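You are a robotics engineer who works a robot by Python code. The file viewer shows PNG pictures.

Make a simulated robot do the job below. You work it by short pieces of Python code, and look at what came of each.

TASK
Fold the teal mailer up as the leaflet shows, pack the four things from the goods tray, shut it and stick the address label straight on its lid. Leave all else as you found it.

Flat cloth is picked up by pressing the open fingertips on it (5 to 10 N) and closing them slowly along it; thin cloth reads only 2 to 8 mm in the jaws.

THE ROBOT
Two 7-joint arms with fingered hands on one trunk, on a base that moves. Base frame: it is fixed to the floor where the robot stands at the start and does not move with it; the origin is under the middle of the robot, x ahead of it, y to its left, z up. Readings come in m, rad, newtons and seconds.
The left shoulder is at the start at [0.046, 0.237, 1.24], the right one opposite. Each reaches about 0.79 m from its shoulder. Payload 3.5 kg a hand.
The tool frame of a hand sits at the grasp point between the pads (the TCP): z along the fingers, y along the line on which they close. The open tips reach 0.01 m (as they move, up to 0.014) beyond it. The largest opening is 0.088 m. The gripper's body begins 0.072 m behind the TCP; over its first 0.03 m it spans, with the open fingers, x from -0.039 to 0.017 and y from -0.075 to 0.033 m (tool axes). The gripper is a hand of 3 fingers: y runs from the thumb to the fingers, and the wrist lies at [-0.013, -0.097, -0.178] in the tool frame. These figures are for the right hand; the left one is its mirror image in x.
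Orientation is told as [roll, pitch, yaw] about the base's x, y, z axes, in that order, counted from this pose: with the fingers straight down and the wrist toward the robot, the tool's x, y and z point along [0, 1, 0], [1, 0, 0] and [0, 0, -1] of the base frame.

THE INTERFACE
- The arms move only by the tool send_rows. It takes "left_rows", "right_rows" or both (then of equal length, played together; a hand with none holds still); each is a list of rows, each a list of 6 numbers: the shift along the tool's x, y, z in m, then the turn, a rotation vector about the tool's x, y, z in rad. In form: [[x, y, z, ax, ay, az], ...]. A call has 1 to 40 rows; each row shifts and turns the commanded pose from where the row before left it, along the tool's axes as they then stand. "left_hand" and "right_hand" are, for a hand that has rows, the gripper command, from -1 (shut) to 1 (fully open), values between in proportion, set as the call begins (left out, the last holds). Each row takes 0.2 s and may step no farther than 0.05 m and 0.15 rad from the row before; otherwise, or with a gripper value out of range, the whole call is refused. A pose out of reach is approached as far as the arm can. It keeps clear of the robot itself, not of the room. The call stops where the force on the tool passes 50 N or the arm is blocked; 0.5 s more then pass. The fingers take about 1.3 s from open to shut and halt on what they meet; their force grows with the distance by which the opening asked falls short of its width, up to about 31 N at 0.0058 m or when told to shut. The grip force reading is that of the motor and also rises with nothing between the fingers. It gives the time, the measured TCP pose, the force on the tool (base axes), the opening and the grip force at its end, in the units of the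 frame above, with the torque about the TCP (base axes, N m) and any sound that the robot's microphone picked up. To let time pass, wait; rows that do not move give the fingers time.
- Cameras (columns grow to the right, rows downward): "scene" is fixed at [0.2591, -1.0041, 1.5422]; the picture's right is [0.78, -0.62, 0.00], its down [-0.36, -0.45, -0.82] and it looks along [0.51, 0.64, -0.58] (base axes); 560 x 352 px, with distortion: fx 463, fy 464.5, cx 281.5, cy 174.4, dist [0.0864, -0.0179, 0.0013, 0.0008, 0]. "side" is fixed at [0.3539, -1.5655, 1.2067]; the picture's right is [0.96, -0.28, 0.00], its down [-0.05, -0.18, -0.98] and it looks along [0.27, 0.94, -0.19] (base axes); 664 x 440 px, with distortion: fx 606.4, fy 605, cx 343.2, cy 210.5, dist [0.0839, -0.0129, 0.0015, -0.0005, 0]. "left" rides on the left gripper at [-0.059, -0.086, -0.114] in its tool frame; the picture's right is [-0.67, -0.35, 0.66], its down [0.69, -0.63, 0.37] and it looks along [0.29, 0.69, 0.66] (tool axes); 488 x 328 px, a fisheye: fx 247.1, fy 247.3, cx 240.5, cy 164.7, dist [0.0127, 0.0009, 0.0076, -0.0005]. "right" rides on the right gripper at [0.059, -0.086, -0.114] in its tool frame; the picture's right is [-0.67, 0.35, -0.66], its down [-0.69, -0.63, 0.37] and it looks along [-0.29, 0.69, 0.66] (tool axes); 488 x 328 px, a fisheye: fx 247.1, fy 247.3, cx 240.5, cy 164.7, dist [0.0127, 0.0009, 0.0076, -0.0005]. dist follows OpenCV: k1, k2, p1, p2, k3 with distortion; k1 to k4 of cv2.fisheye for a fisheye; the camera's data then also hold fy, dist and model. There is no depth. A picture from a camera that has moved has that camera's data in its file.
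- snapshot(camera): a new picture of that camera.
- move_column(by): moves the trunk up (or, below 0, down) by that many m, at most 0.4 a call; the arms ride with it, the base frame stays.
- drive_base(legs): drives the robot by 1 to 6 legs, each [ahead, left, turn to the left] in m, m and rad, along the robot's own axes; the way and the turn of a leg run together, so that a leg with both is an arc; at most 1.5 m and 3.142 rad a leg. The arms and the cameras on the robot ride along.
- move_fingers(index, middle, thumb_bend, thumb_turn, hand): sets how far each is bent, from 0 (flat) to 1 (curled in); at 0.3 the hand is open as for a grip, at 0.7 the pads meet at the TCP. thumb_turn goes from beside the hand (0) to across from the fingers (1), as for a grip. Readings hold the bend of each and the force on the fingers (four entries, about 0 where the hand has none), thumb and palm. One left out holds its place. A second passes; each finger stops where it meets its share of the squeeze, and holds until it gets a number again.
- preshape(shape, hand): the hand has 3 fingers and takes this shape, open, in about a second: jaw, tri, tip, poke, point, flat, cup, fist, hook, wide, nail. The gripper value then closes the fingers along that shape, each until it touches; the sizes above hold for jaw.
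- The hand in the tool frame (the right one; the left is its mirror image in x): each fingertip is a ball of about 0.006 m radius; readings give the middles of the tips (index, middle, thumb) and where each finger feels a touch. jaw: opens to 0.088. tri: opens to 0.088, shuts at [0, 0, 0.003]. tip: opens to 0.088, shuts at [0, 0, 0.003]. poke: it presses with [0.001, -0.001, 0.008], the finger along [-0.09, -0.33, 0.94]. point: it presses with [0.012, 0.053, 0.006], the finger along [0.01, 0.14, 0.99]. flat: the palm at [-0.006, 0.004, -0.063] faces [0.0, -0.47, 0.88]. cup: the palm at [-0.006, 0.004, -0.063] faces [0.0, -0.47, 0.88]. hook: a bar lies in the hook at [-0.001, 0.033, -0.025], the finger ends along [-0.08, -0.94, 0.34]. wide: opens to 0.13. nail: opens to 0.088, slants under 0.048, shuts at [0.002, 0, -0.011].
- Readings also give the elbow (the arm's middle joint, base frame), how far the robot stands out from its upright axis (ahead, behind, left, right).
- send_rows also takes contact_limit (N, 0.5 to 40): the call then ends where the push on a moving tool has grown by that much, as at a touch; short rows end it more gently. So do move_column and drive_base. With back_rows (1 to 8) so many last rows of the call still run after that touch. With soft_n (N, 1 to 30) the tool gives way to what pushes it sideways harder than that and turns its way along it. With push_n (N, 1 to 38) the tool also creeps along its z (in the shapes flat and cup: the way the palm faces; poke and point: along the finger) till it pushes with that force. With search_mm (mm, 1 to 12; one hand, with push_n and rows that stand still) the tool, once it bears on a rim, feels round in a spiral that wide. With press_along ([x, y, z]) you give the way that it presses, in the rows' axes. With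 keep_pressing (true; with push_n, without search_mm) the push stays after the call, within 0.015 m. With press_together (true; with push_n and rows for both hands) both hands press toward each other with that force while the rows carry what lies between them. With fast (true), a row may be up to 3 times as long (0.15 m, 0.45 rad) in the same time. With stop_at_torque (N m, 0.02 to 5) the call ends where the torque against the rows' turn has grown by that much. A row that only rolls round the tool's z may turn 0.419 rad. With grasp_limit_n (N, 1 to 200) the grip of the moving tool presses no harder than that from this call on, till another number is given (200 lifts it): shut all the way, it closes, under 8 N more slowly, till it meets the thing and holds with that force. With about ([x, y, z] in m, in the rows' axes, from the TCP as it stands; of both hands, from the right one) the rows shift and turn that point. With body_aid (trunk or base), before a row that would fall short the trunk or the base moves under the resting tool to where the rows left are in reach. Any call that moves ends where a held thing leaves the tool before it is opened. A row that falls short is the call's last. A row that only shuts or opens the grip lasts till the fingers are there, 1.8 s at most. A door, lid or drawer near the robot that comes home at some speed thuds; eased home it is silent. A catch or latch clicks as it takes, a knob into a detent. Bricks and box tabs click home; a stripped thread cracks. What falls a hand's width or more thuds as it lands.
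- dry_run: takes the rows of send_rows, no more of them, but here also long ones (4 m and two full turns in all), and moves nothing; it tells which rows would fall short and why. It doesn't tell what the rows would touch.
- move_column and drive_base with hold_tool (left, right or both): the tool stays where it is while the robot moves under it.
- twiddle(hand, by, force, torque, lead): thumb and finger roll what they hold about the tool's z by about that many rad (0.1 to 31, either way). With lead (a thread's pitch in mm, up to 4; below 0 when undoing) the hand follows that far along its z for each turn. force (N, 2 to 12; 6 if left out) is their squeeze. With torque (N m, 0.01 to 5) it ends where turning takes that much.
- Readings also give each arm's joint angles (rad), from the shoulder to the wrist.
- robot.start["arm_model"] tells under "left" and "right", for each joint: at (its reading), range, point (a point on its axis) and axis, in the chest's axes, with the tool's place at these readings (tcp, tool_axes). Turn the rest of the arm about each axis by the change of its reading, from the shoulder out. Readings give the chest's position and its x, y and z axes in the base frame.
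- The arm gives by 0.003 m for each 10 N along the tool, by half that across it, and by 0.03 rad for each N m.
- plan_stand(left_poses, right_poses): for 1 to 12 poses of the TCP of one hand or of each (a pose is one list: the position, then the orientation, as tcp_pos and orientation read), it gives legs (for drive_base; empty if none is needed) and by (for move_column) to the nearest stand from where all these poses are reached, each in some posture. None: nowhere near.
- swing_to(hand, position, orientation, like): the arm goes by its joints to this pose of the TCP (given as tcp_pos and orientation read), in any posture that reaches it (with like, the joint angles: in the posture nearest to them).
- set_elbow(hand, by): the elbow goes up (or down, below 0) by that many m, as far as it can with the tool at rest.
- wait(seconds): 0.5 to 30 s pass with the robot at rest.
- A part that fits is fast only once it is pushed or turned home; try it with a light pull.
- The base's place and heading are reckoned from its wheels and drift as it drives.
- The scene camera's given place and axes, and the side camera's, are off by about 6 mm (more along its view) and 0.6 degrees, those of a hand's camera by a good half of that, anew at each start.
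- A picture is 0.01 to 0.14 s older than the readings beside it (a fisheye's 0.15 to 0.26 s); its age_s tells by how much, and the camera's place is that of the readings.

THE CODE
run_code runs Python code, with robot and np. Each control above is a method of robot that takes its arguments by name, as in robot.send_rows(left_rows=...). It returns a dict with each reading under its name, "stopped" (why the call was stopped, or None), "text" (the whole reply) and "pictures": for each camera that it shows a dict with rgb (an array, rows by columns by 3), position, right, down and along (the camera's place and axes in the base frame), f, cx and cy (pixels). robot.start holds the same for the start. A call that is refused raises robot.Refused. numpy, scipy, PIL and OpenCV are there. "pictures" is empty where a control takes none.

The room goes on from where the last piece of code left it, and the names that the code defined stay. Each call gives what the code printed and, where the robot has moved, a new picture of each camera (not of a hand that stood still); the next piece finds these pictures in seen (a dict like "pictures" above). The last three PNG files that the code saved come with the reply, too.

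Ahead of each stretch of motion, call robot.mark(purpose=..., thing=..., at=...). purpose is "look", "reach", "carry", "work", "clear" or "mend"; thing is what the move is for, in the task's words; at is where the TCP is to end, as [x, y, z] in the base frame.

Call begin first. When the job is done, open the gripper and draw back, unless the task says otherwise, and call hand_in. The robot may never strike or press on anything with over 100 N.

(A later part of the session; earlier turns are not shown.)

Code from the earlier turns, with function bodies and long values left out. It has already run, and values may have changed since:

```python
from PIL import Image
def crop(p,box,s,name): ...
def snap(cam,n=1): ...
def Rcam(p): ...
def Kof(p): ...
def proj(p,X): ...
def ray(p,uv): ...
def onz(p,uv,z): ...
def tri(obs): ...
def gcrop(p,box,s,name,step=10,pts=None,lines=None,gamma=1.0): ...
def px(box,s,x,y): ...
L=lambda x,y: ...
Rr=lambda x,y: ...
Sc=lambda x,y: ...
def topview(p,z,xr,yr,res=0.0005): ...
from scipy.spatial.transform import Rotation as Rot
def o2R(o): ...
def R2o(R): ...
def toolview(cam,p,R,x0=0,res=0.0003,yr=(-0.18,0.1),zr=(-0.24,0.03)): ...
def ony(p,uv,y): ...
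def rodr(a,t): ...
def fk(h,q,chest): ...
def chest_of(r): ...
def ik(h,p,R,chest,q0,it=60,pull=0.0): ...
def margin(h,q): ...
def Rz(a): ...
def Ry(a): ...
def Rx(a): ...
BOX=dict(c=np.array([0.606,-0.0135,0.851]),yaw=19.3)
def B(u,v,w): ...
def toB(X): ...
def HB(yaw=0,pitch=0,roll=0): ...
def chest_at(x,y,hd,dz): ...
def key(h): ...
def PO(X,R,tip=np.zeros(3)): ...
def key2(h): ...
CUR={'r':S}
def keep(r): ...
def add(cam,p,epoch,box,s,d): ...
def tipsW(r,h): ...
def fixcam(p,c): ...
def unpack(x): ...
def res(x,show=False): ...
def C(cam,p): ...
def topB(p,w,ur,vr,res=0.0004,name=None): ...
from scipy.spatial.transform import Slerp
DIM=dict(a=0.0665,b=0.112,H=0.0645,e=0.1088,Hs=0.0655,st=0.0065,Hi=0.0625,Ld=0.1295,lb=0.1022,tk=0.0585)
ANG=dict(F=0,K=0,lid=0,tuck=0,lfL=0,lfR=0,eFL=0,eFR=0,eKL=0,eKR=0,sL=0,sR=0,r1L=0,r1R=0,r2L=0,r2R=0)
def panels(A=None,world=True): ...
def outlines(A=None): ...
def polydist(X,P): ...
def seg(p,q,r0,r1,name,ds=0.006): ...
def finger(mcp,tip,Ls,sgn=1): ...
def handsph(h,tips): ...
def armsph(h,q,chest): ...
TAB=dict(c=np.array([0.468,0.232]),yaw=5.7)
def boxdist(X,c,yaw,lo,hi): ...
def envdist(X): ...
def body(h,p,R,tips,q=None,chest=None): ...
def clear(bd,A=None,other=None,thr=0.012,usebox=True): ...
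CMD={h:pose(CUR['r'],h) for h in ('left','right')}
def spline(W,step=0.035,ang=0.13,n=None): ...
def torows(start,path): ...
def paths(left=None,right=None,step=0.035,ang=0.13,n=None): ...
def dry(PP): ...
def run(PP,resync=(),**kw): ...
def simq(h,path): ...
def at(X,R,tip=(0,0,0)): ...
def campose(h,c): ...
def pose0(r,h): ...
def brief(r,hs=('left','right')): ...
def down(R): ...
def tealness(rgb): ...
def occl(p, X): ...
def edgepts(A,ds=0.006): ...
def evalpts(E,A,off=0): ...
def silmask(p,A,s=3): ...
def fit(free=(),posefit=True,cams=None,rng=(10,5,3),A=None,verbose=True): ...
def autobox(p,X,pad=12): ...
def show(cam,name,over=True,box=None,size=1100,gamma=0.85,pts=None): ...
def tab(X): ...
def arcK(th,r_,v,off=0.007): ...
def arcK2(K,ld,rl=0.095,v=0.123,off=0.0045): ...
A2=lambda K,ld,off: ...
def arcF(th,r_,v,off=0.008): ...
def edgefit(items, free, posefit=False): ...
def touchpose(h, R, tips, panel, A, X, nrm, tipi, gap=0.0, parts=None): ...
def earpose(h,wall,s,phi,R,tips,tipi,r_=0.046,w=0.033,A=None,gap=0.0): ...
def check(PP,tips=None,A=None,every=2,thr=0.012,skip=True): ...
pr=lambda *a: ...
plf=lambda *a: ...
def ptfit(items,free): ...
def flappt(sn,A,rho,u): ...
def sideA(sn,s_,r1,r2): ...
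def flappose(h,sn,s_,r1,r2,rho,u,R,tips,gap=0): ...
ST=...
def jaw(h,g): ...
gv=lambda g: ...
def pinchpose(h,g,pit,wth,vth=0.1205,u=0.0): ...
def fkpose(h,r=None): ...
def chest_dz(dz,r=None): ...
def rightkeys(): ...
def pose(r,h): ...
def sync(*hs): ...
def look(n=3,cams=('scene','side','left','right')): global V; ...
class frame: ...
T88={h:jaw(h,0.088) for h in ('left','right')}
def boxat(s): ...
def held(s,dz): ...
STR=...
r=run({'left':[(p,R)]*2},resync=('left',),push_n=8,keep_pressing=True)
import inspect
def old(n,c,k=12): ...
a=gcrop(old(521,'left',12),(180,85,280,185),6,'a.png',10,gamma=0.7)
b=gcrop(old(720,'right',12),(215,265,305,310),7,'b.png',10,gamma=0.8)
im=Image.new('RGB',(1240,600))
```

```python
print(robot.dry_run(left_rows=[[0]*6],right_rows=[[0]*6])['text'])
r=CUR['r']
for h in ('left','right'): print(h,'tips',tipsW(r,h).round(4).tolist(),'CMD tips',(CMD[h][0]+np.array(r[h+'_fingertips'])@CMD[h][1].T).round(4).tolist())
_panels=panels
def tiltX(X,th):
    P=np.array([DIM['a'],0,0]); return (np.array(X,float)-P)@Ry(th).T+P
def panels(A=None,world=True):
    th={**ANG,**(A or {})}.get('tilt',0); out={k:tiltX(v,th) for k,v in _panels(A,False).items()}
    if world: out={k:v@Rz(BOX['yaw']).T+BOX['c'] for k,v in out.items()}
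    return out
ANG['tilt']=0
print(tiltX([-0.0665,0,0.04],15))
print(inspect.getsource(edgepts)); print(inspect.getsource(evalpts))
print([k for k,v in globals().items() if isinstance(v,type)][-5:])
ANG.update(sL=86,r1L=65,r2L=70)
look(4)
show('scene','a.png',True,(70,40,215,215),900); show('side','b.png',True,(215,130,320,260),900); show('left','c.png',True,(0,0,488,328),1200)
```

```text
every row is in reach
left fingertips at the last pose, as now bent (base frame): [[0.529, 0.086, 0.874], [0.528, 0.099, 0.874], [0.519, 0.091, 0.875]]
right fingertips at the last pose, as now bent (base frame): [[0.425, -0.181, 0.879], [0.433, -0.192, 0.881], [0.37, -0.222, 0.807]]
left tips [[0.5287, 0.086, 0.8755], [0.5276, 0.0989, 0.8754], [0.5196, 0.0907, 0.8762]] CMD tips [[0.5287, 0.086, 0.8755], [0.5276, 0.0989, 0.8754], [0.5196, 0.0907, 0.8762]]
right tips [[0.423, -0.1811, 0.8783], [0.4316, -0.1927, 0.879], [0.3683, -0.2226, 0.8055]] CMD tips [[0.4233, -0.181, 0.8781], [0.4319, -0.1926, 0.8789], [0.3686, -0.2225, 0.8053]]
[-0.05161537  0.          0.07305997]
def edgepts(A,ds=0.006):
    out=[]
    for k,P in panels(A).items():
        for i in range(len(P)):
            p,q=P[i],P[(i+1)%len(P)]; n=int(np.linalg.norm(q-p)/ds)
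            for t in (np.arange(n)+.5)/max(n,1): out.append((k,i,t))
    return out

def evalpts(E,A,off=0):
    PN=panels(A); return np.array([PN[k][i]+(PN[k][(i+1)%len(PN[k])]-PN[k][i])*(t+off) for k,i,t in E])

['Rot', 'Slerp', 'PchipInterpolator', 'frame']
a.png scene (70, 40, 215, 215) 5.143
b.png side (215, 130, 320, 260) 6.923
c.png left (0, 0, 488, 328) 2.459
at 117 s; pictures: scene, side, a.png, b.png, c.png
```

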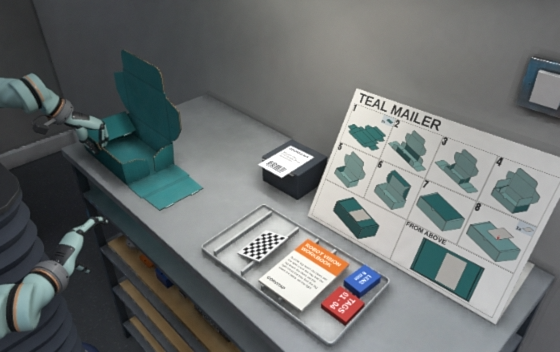

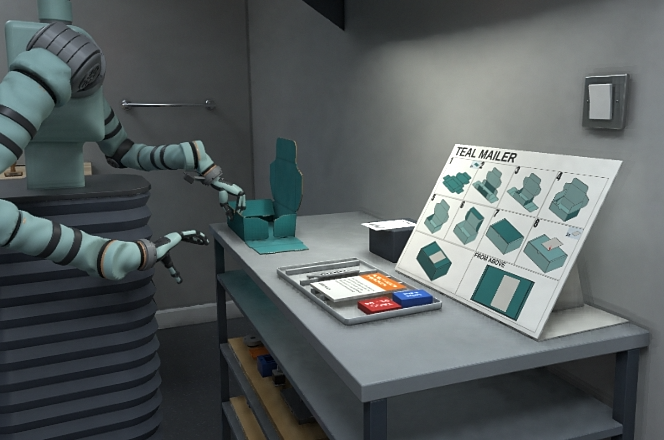

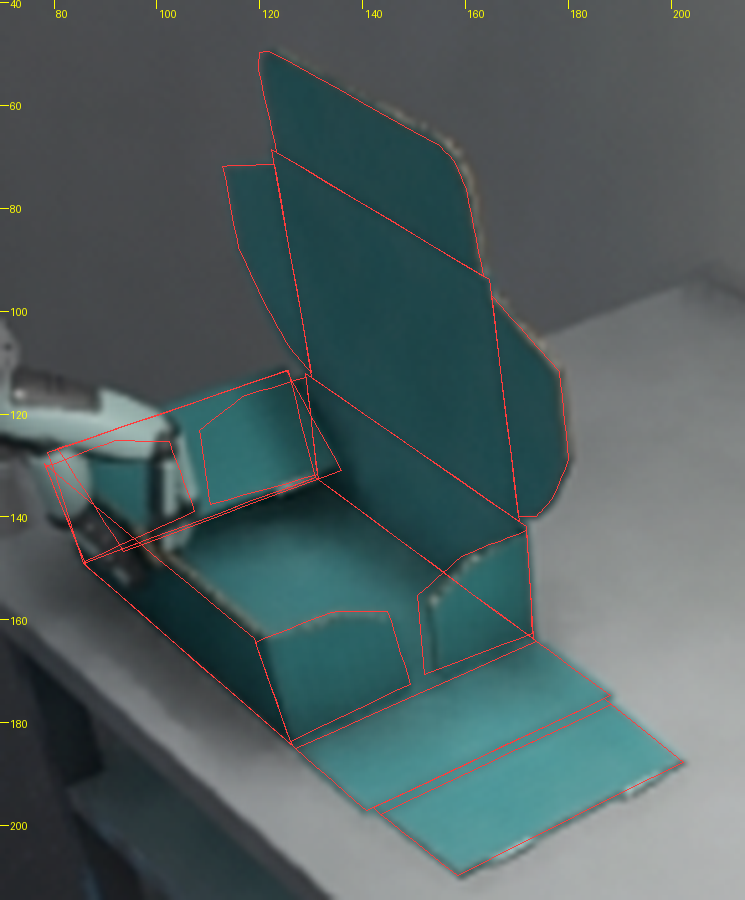

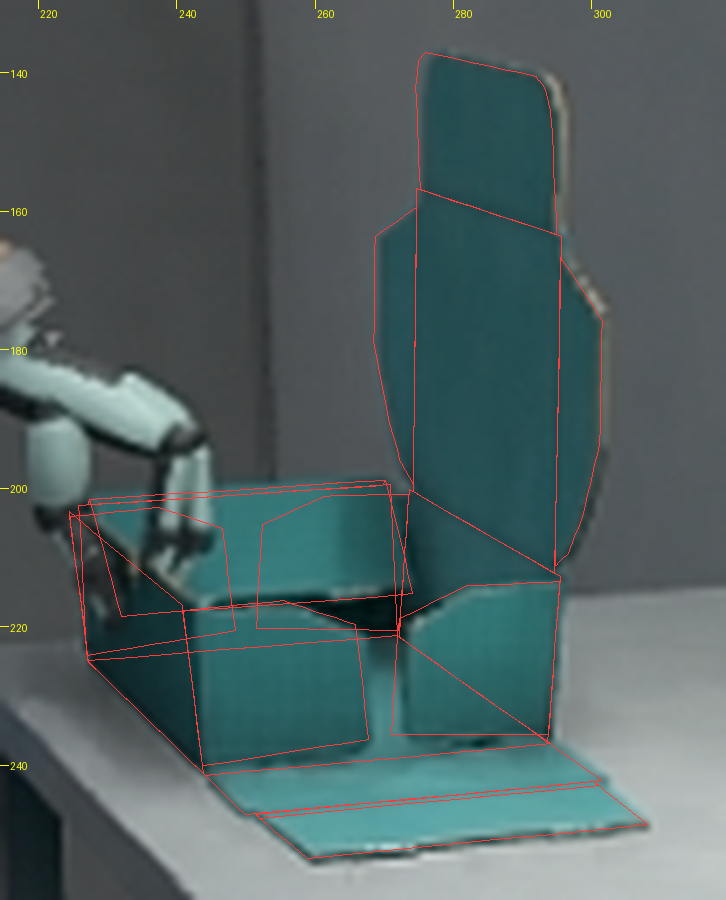

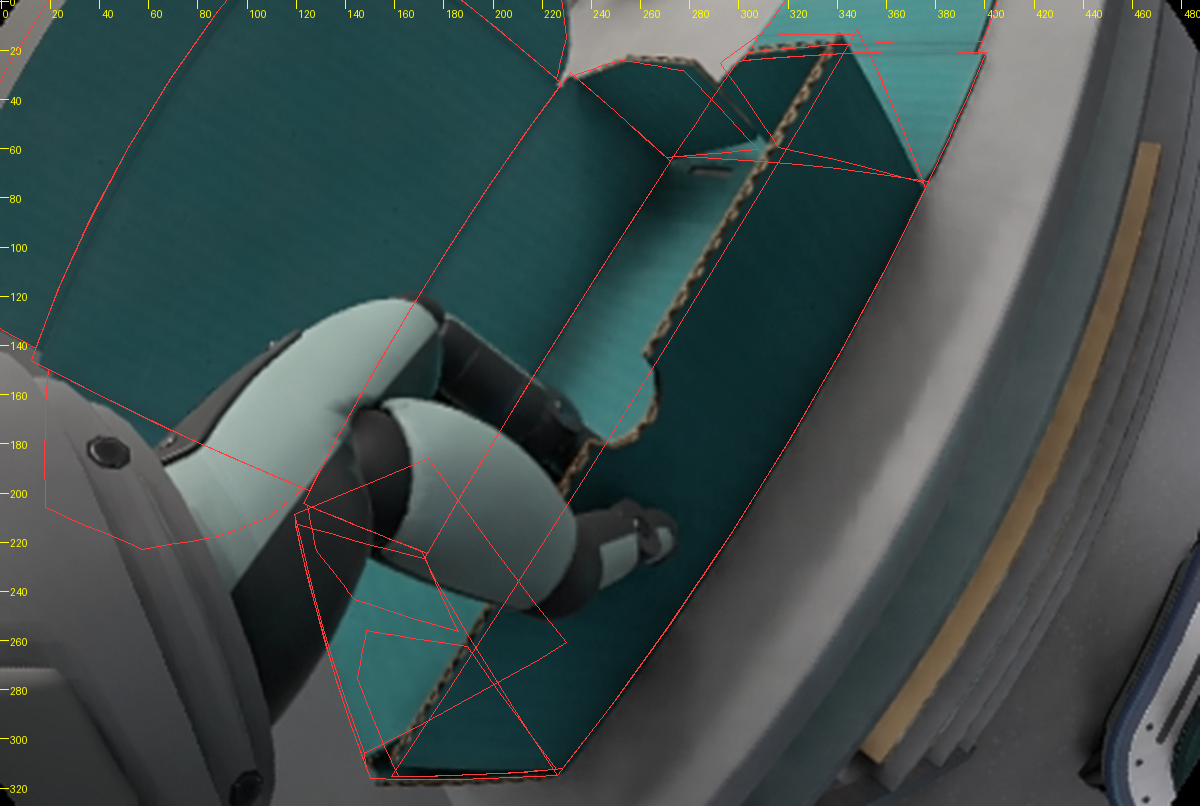

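```python
ANG.update(F=89.5,eKR=84)
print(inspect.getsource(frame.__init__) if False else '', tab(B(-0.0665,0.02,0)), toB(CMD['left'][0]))
c_now,y_now=BOX['c'].copy(),BOX['yaw']; pinB=toB(CMD['left'][0])
foot=B(-0.0665,0.02,0)+Rz(TAB['yaw'])@np.array([-0.019,0.018,0]); yN=-2.0
cN=foot-Rz(yN)@np.array([-0.0665,0.02,0]); print(cN)
BOX['c'],BOX['yaw']=cN,yN
print('corners',[tab(B(*x)) for x in [(-0.0665,0.112,0),(-0.0665,-0.112,0),(-0.0665,-0.2465,0),(0.0665,0.112,0)]])
def Lhold(th,dy=0): return (B(*tiltX(pinB,th)),HB(dy,-3+th*0.85))
for th,pit,u,w in ((18,-55,-0.044,0.011),(20,-55,-0.044,0.012),(20,-58,-0.040,0.012),(20,-52,-0.044,0.012)):
    R=HB(45,pit); P=at(B(u,-0.226,w),R,T88['right'][1]); ch=chest_of(CUR['r']); q,e=ik('right',*P,ch,CUR['r']['right_joint angles'],pull=0.03)
    print(th,pit,u,toB(P[0]+T88['right']@R.T).round(3).tolist(),q.round(2),round(e,4),clear(body('right',*P,T88['right'],q,ch),{'tilt':th},thr=0.015))
q,e=ik('left',*Lhold(20),ch,CUR['r']['left_joint angles'],pull=0.03); print(q.round(2),e,margin('left',q))
Lt=Lhold(20,-2)
BOX['c'],BOX['yaw']=c_now,y_now
```

```text
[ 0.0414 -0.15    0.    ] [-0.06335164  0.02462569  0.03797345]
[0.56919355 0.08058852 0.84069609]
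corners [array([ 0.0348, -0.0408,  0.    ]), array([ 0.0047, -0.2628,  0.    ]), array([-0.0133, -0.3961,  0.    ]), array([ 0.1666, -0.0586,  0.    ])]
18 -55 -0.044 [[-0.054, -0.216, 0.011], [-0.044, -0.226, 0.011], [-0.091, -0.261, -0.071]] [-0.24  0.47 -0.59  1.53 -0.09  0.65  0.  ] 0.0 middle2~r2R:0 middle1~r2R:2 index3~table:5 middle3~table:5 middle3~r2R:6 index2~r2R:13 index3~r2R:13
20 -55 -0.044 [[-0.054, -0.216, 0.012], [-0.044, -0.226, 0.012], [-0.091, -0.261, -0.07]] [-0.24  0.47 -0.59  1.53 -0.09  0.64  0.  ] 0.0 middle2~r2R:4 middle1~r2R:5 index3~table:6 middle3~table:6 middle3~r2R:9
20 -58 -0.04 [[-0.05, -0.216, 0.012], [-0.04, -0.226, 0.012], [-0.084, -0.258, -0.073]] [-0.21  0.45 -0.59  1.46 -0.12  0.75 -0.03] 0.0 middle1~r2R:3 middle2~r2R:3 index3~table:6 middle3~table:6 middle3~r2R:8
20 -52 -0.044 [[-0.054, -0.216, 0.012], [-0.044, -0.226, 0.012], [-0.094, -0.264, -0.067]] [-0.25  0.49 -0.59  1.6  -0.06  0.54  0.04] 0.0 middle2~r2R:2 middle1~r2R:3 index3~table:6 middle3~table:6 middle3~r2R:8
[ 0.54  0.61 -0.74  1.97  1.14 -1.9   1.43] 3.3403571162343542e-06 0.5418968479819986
at 117 s; pictures: none, as the robot has not moved
```

```python
p0,R0_=CMD['left']
mid=(p0*0.65+Lt[0]*0.35+np.array([0.006,0,0.002]),Slerp([0,1],Rot.from_matrix([R0_,Lt[1]]))(0.45).as_matrix())
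PP=paths(left=[mid,Lt],step=0.008,ang=0.06); print(len(PP['left'])); dry(PP)
robot.mark(purpose='work',thing='teal mailer: tip it to raise the right side flap',at=[float(x) for x in Lt[0]])
r=run(PP)
look(4); BOX['c'],BOX['yaw']=cN.copy(),yN; ANG['tilt']=20
show('scene','a.png',True,(60,30,225,225),900); show('side','b.png',True,(205,120,330,270),900); show('right','c.png',True,(0,0,488,328),1200)
```

```text
7
every row is in reach
left fingertips at the last pose, as now bent (base frame): [[0.53, 0.102, 0.915], [0.527, 0.114, 0.917], [0.521, 0.104, 0.919]]
t 118.6 stopped: None
  left box [-58.6  39.9  79.4] err [ 2.7  0.5 -0.7] 0.6 Fbox [ 0.1  0.4 -0.2] open 0.0002 ff [18.3, 10.6, 0.0, 0.0, 29.0, 0.1] q [0.553, 0.628, -0.756, 1.979, 1.154, -1.881, 1.396] elb [0.2905, 0.3328, 1.0672]
    tips box [[-58.0, 35.1, 75.6], [-56.3, 49.4, 74.9], [-66.1, 42.7, 80.7]] bend [0.7, 0.71, 0.67, 1.0]
  > left_touch: [[-0.0054, -0.0012, 0.0034], [0.0091, -0.0017, 0.0035], [0.0013, -0.0042, 0.0013]]
a.png scene (60, 30, 225, 225) 4.615
b.png side (205, 120, 330, 270) 6.0
c.png right (0, 0, 488, 328) 2.459
at 119 s; pictures: scene, left, side, a.png, b.png, c.png
```

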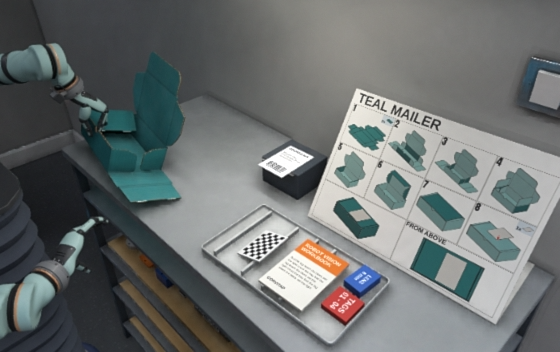

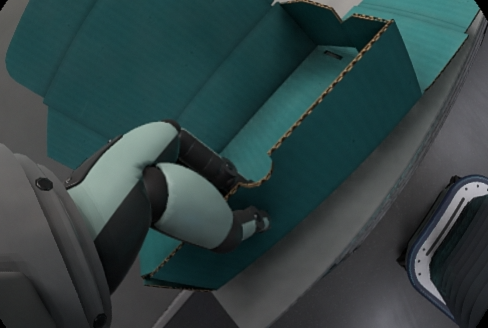

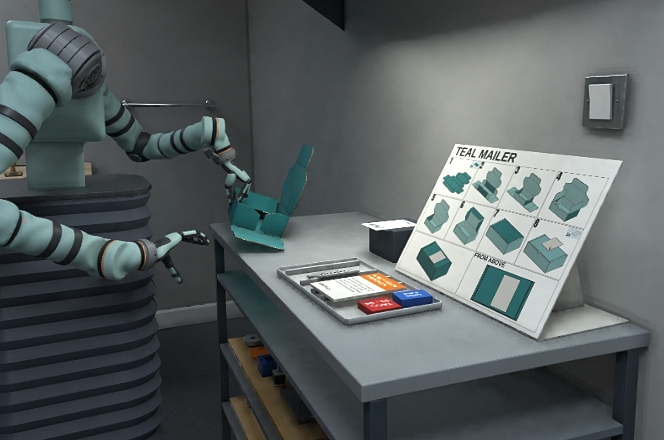

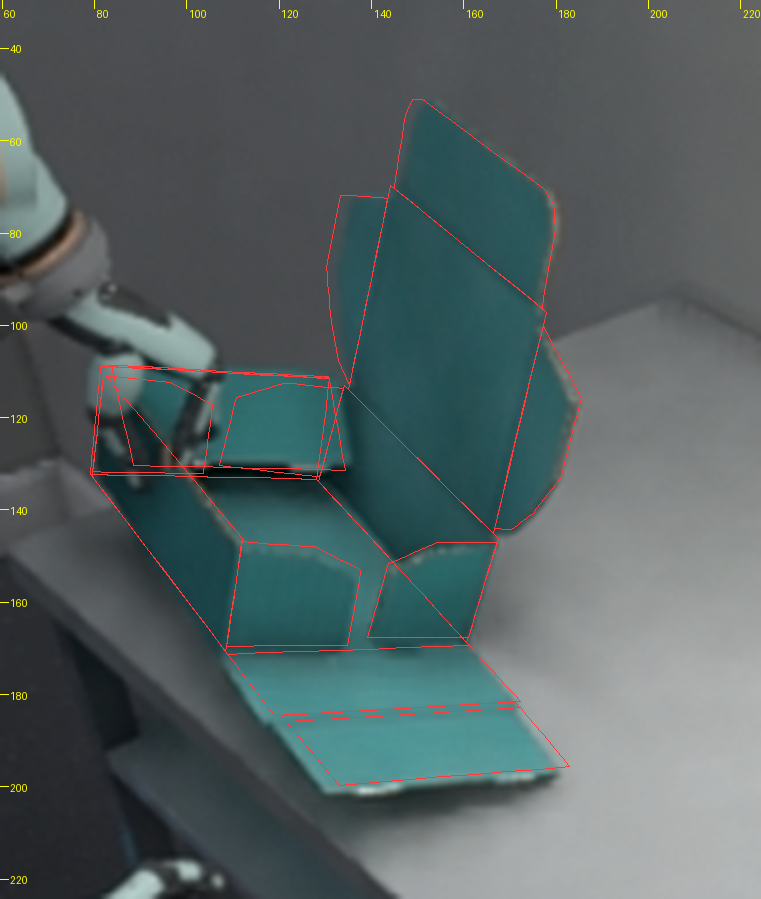

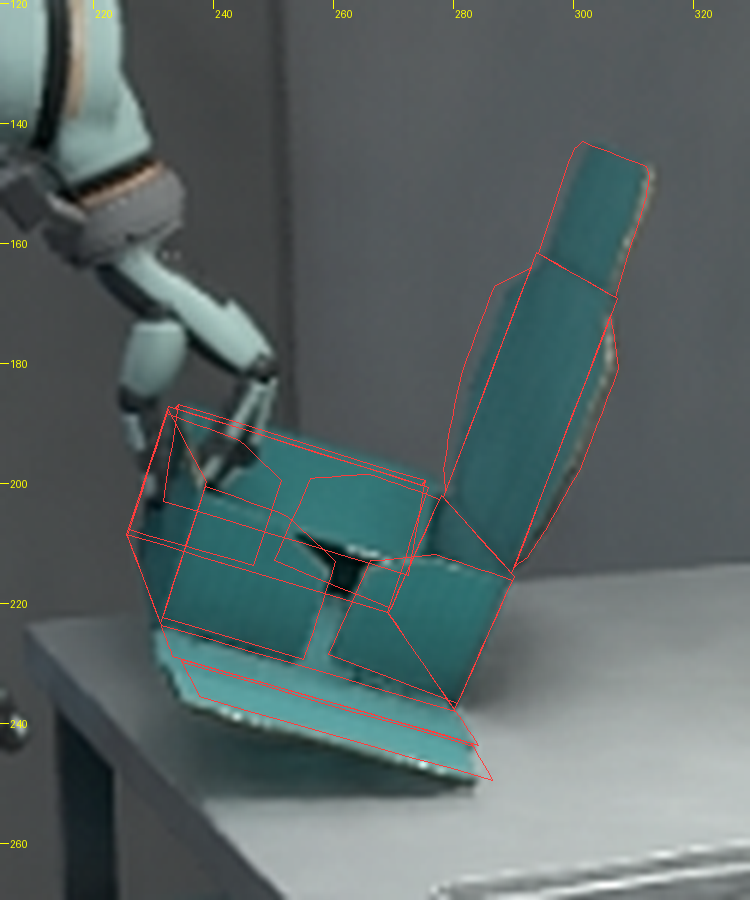

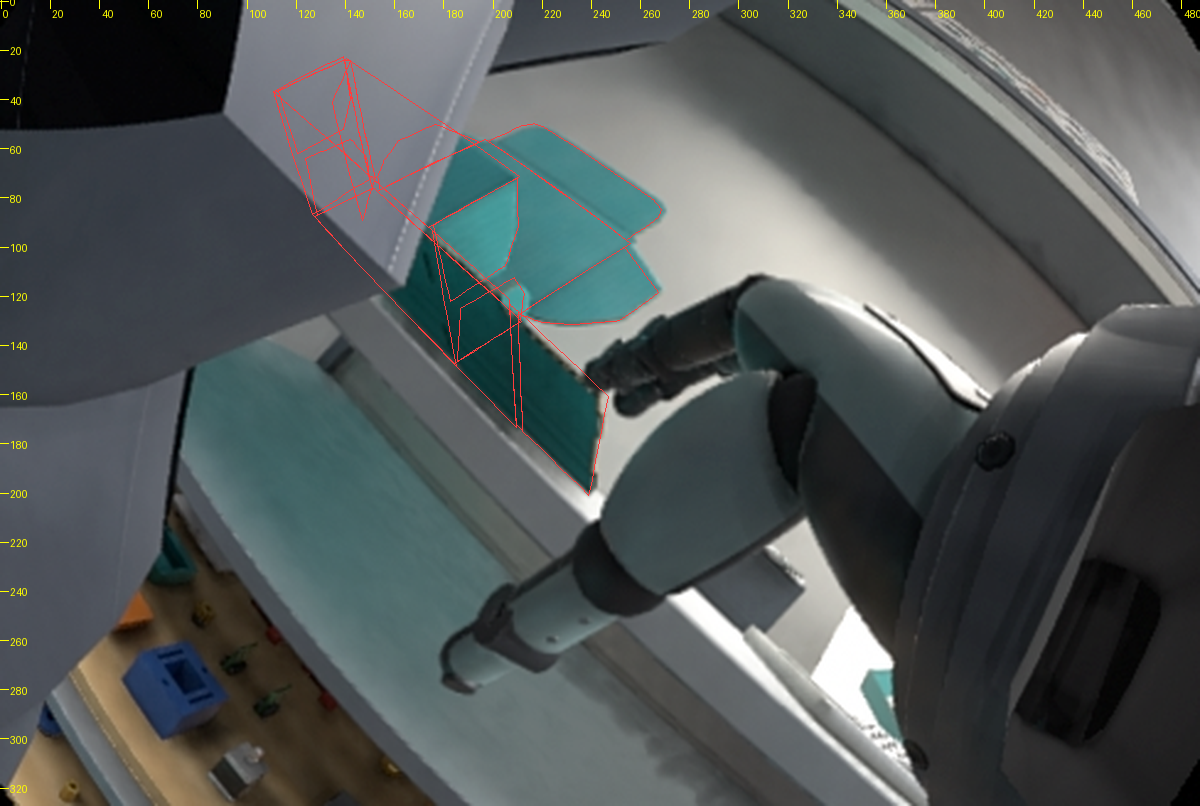

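```python
fit(('tilt','K','sR'),cams=['scene','side','right','left'],rng=(8,5,3))
print([tab(B(*x)) for x in [(-0.0665,0.112,0),(-0.0665,-0.112,0),(-0.0665,-0.2465,0),(-0.0665,0.02,0)]])
R=HB(45,-54); Pu=at(B(-0.042,-0.224,0.0115),R,T88['right'][1])
Pm=at(B(-0.080,-0.262,0.014),HB(43,-53),T88['right'][1])
PP=paths(right=[Pm,Pu],step=0.025); check(PP,every=1); dry(PP)
```

```text
fit [0.5717 0.0833 0.8407] -4.2 {'tilt': (np.float64(18.5), np.float64(0.3)), 'K': (np.float64(84.0), np.float64(0.2)), 'sR': (np.float64(1.1), np.float64(0.2))} n [('scene', 280), ('side', 306), ('right', 143), ('left', 77)] rms 0.57
[array([ 0.0421, -0.0365,  0.    ]), array([ 0.0036, -0.2572,  0.    ]), array([-0.0195, -0.3897,  0.    ]), array([ 0.0263, -0.1272,  0.    ])]
0  (still) left index3~F:-3 middle3~F:-3 thumb2~F:-1 index2~F:9 middle2~F:9
0 right m0.58 e0.000 
1  (still) left index3~F:-3 middle3~F:-3 thumb2~F:-1 index2~F:9 middle2~F:9
1 right m0.68 e0.000 
2  (still) left index3~F:-3 middle3~F:-3 thumb2~F:-1 index2~F:9 middle2~F:9
2 right m0.75 e0.000 
3  (still) left index3~F:-3 middle3~F:-3 thumb2~F:-1 index2~F:9 middle2~F:9
3 right m0.81 e0.000 middle3~table:9
4  (still) left index3~F:-3 middle3~F:-3 thumb2~F:-1 index2~F:9 middle2~F:9
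4 right m0.83 e0.000 middle1~r2R:2 middle2~r2R:2 index3~table:5 middle3~table:5 middle3~r2R:8
every row is in reach
right fingertips at the last pose, as now bent (base frame): [[0.505, -0.128, 0.853], [0.515, -0.138, 0.855], [0.463, -0.17, 0.774]]
at 119 s; pictures: scene, side
```

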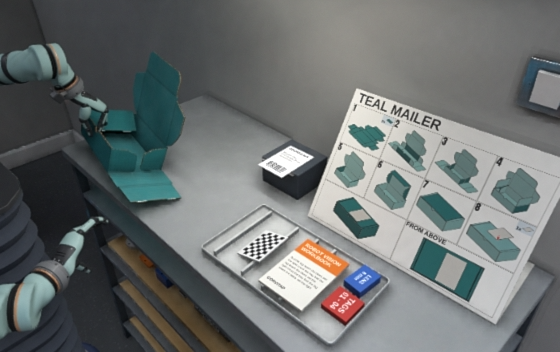

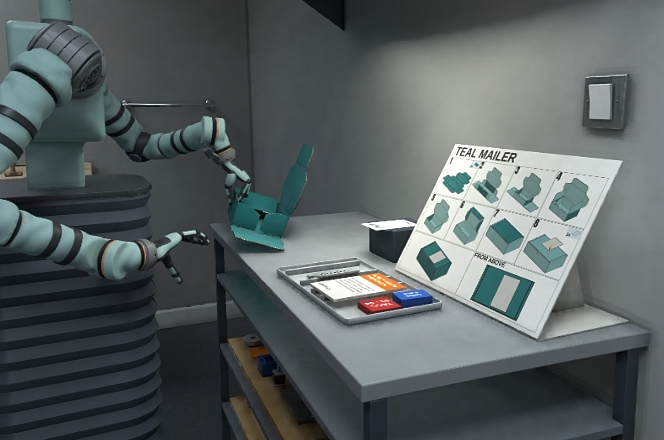

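```python
robot.mark(purpose='reach',thing='right side flap of the teal mailer',at=[float(x) for x in Pu[0]])
r=run(PP)
th0=float(ANG['tilt']); pL,RL=pose(CUR['r'],'left'); piv=B(DIM['a'],0,0); vax=Rz(BOX['yaw'])@np.array([0,1.,0])
def Ldown(f):
    Q=rodr(vax,-np.radians(th0*f)); return (piv+Q@(CMD['left'][0]-piv),rodr(vax,-np.radians(th0*f*0.93))@CMD['left'][1])
Ld=[Ldown(f) for f in (0.33,0.66,1.0)]
print('left end',toB(Ld[-1][0]),np.degrees(Rot.from_matrix(HB(0,0).T@Ld[-1][1]).as_rotvec()).round(1))
ANG['tilt']=0
STR=[(14,5,4,0.045,-0.038,49,-52),(32,10,9,0.045,-0.032,56,-47),(54,11,10,0.045,-0.022,67,-42),(75,12,10,0.045,-0.012,76,-39),(91,13,11,0.045,-0.005,82,-35)]
WR=[flappose('right','R',s_,r1,r2,rho,u,HB(yw,pt),T88['right']) for s_,r1,r2,rho,u,yw,pt in STR]
for w in WR: print(toB(w[0]+T88['right']@w[1].T).round(3).tolist())
PP=paths(left=Ld,right=[WR[0]],step=0.010); print(len(PP['left'])); dry(PP)
look(3); ANG['tilt']=th0; show('scene','a.png',True,(60,30,225,245),900); show('right','c.png',True,(0,0,488,328),1200); ANG['tilt']=0
```

```text
t 120.8 stopped: None
  right box [ -69.3 -239.8  -25.3] err [1.5 0.2 1.8] 0.4 Fbox [0.7 0.3 0.6] open 0.0868 ff [0.0, 0.1, 0.0, 0.0, 0.0, 0.0] q [-0.297, 0.419, -0.559, 1.588, -0.101, 0.581, -0.016] elb [0.1421, -0.4279, 1.0003]
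    tips box [[-50.9, -214.1, 12.3], [-40.1, -223.8, 13.2], [-90.5, -259.9, -67.3]] bend [0.31, 0.3, 0.3, 0.97]
  > left_touch: [[-0.0048, -0.0011, 0.0027], [0.0092, -0.0015, 0.0034], [0.0014, -0.0036, 0.0016]]
left end [-0.06532676  0.02012896  0.04037434] [-3.2 -0.1 -0.2]
[[-0.048, -0.222, 0.018], [-0.038, -0.231, 0.018], [-0.086, -0.273, -0.061]]
[[-0.043, -0.205, 0.066], [-0.032, -0.212, 0.066], [-0.078, -0.265, -0.007]]
[[-0.035, -0.171, 0.1], [-0.022, -0.177, 0.1], [-0.059, -0.243, 0.034]]
[[-0.025, -0.131, 0.117], [-0.012, -0.134, 0.117], [-0.039, -0.209, 0.054]]
[[-0.019, -0.096, 0.117], [-0.005, -0.098, 0.117], [-0.025, -0.179, 0.061]]
5
every row is in reach
left fingertips at the last pose, as now bent (base frame): [[0.51, 0.103, 0.877], [0.512, 0.117, 0.877], [0.501, 0.11, 0.879]]
right fingertips at the last pose, as now bent (base frame): [[0.507, -0.136, 0.859], [0.518, -0.145, 0.861], [0.467, -0.183, 0.782]]
a.png scene (60, 30, 225, 245) 4.186
c.png right (0, 0, 488, 328) 2.459
at 121 s; pictures: scene, right, side, a.png, c.png
```

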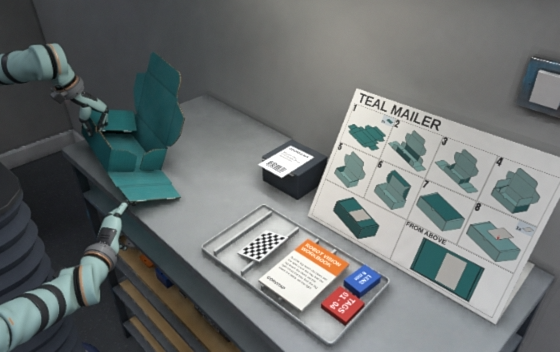

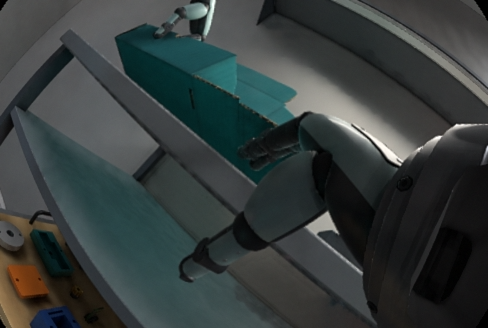

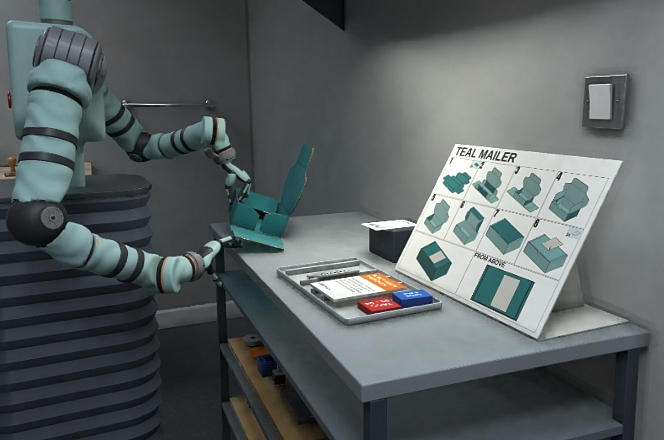

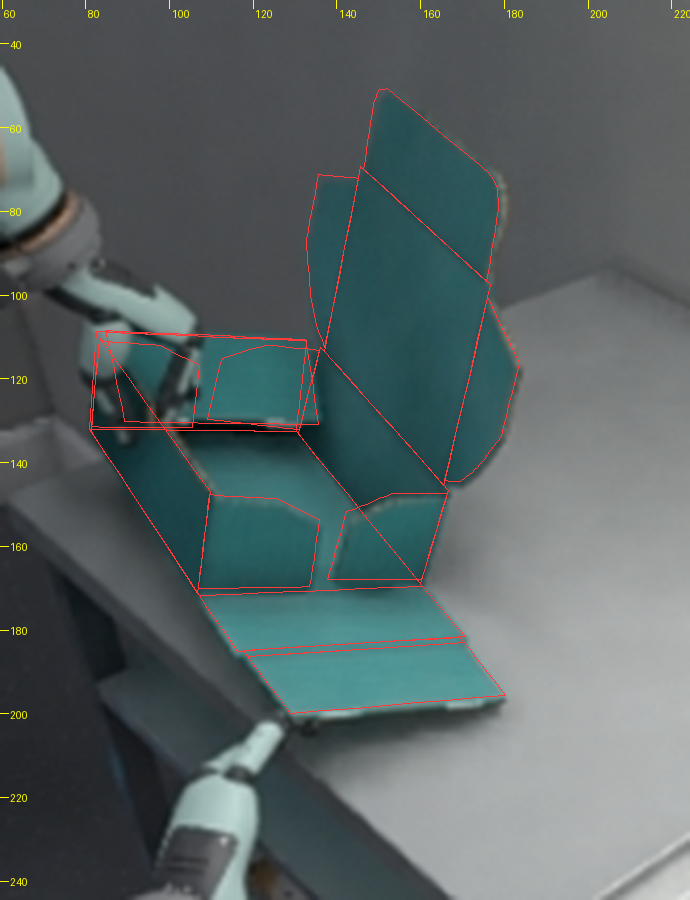

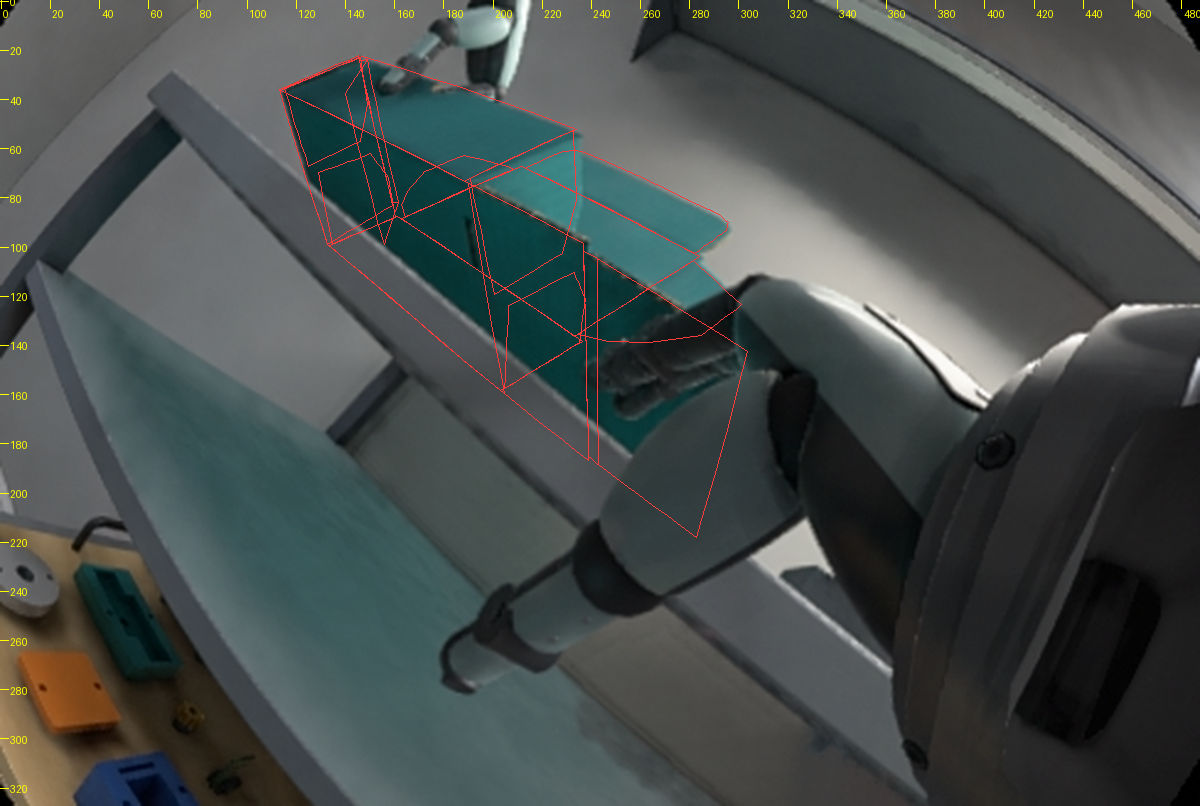

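```python
robot.mark(purpose='work',thing='teal mailer: set it flat and raise the right side wall',at=[float(x) for x in Ld[-1][0]])
r=run(PP)
r=keep(robot.send_rows(left_rows=[[0]*6]*3,push_n=10,keep_pressing=True)); sync('left'); brief(r)
look(3); ANG.update(sR=14,r1R=5,r2R=4); fit(('tilt','K','sR','r1R','F'),rng=(8,5,3))
show('scene','a.png',True,(60,30,225,245),900); show('side','b.png',True,(195,120,330,290),900); show('right','c.png',True,(0,0,488,328),1200)
```

```text
t 122.3 stopped: None
  left box [-63.8  19.3  38.7] err [ 1.5 -0.8 -1.6] 0.7 Fbox [0.3 0.8 1.9] open 0.0002 ff [19.0, 9.8, 0.0, 0.0, 28.6, 0.0] q [0.307, 0.677, -0.838, 2.096, 0.552, -1.482, 1.33] elb [0.2163, 0.3416, 1.0409]
    tips box [[-61.3, 14.6, 35.5], [-61.5, 29.1, 36.4], [-70.2, 20.2, 36.9]] bend [0.7, 0.71, 0.67, 1.0]
  right box [ -64.2 -250.9  -18.9] err [ 2.3 -0.7  0.9] 0.4 Fbox [-0.4 -1.  -0.3] open 0.0868 ff [0.0, 0.8, 0.0, 0.0, 0.0, 0.1] q [-0.255, 0.527, -0.593, 1.632, -0.084, 0.534, 0.073] elb [0.1597, -0.4579, 1.0093]
    tips box [[-47.0, -222.8, 17.6], [-34.6, -233.0, 19.0], [-84.7, -273.7, -59.9]] bend [0.31, 0.3, 0.3, 0.97]
  > left_touch: [[-0.0044, -0.0014, 0.0026], [0.0082, -0.0012, 0.0023], [-0.0004, -0.004, 0.0023]]
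  > right_touch: [-, [-0.006, 0.0595, -0.028], -]
t 123.4 stopped: None
  left box [-65.6  18.8  38.5] err [0. 0. 0.] 0.0 Fbox [ 1.   0.4 10.9] open 0.0002 ff [19.9, 10.7, 0.1, 0.0, 30.2, 0.0] q [0.305, 0.679, -0.84, 2.094, 0.545, -1.475, 1.326] elb [0.2158, 0.3404, 1.0392]
    tips box [[-63.2, 14.2, 35.3], [-63.4, 28.7, 36.2], [-72.1, 19.7, 36.7]] bend [0.7, 0.71, 0.67, 1.0]
  right box [ -65.8 -252.1  -18. ] err [ 0.6 -2.   1.7] 0.4 Fbox [-0.2  0.8  0.5] open 0.0865 ff [0.0, 0.6, 0.0, 0.1, 0.0, 0.0] q [-0.255, 0.527, -0.593, 1.632, -0.084, 0.534, 0.073] elb [0.1597, -0.4579, 1.0093]
    tips box [[-48.6, -224.1, 18.5], [-37.8, -232.8, 19.7], [-86.3, -274.9, -59.0]] bend [0.31, 0.3, 0.3, 0.97]
  > left_touch: [[-0.0052, -0.0007, 0.0041], [0.0081, -0.0008, 0.0036], [-0.0001, -0.004, 0.0027]]
  > right_touch: [-, [-0.0059, 0.0598, -0.0274], -]
fit [0.5705 0.0815 0.8407] -3.19 {'tilt': (np.float64(-0.2), np.float64(0.2)), 'K': (np.float64(84.0), np.float64(0.2)), 'sR': (np.float64(11.6), np.float64(0.4)), 'r1R': (np.float64(14.5), np.float64(0.8)), 'F': (np.float64(91.3), np.float64(1.0))} n [('scene', 283), ('side', 332), ('left', 115), ('right', 128)] rms 0.59
a.png scene (60, 30, 225, 245) 4.186
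b.png side (195, 120, 330, 290) 5.294
c.png right (0, 0, 488, 328) 2.459
at 123 s; pictures: scene, right, left, side, a.png, b.png, c.png
```

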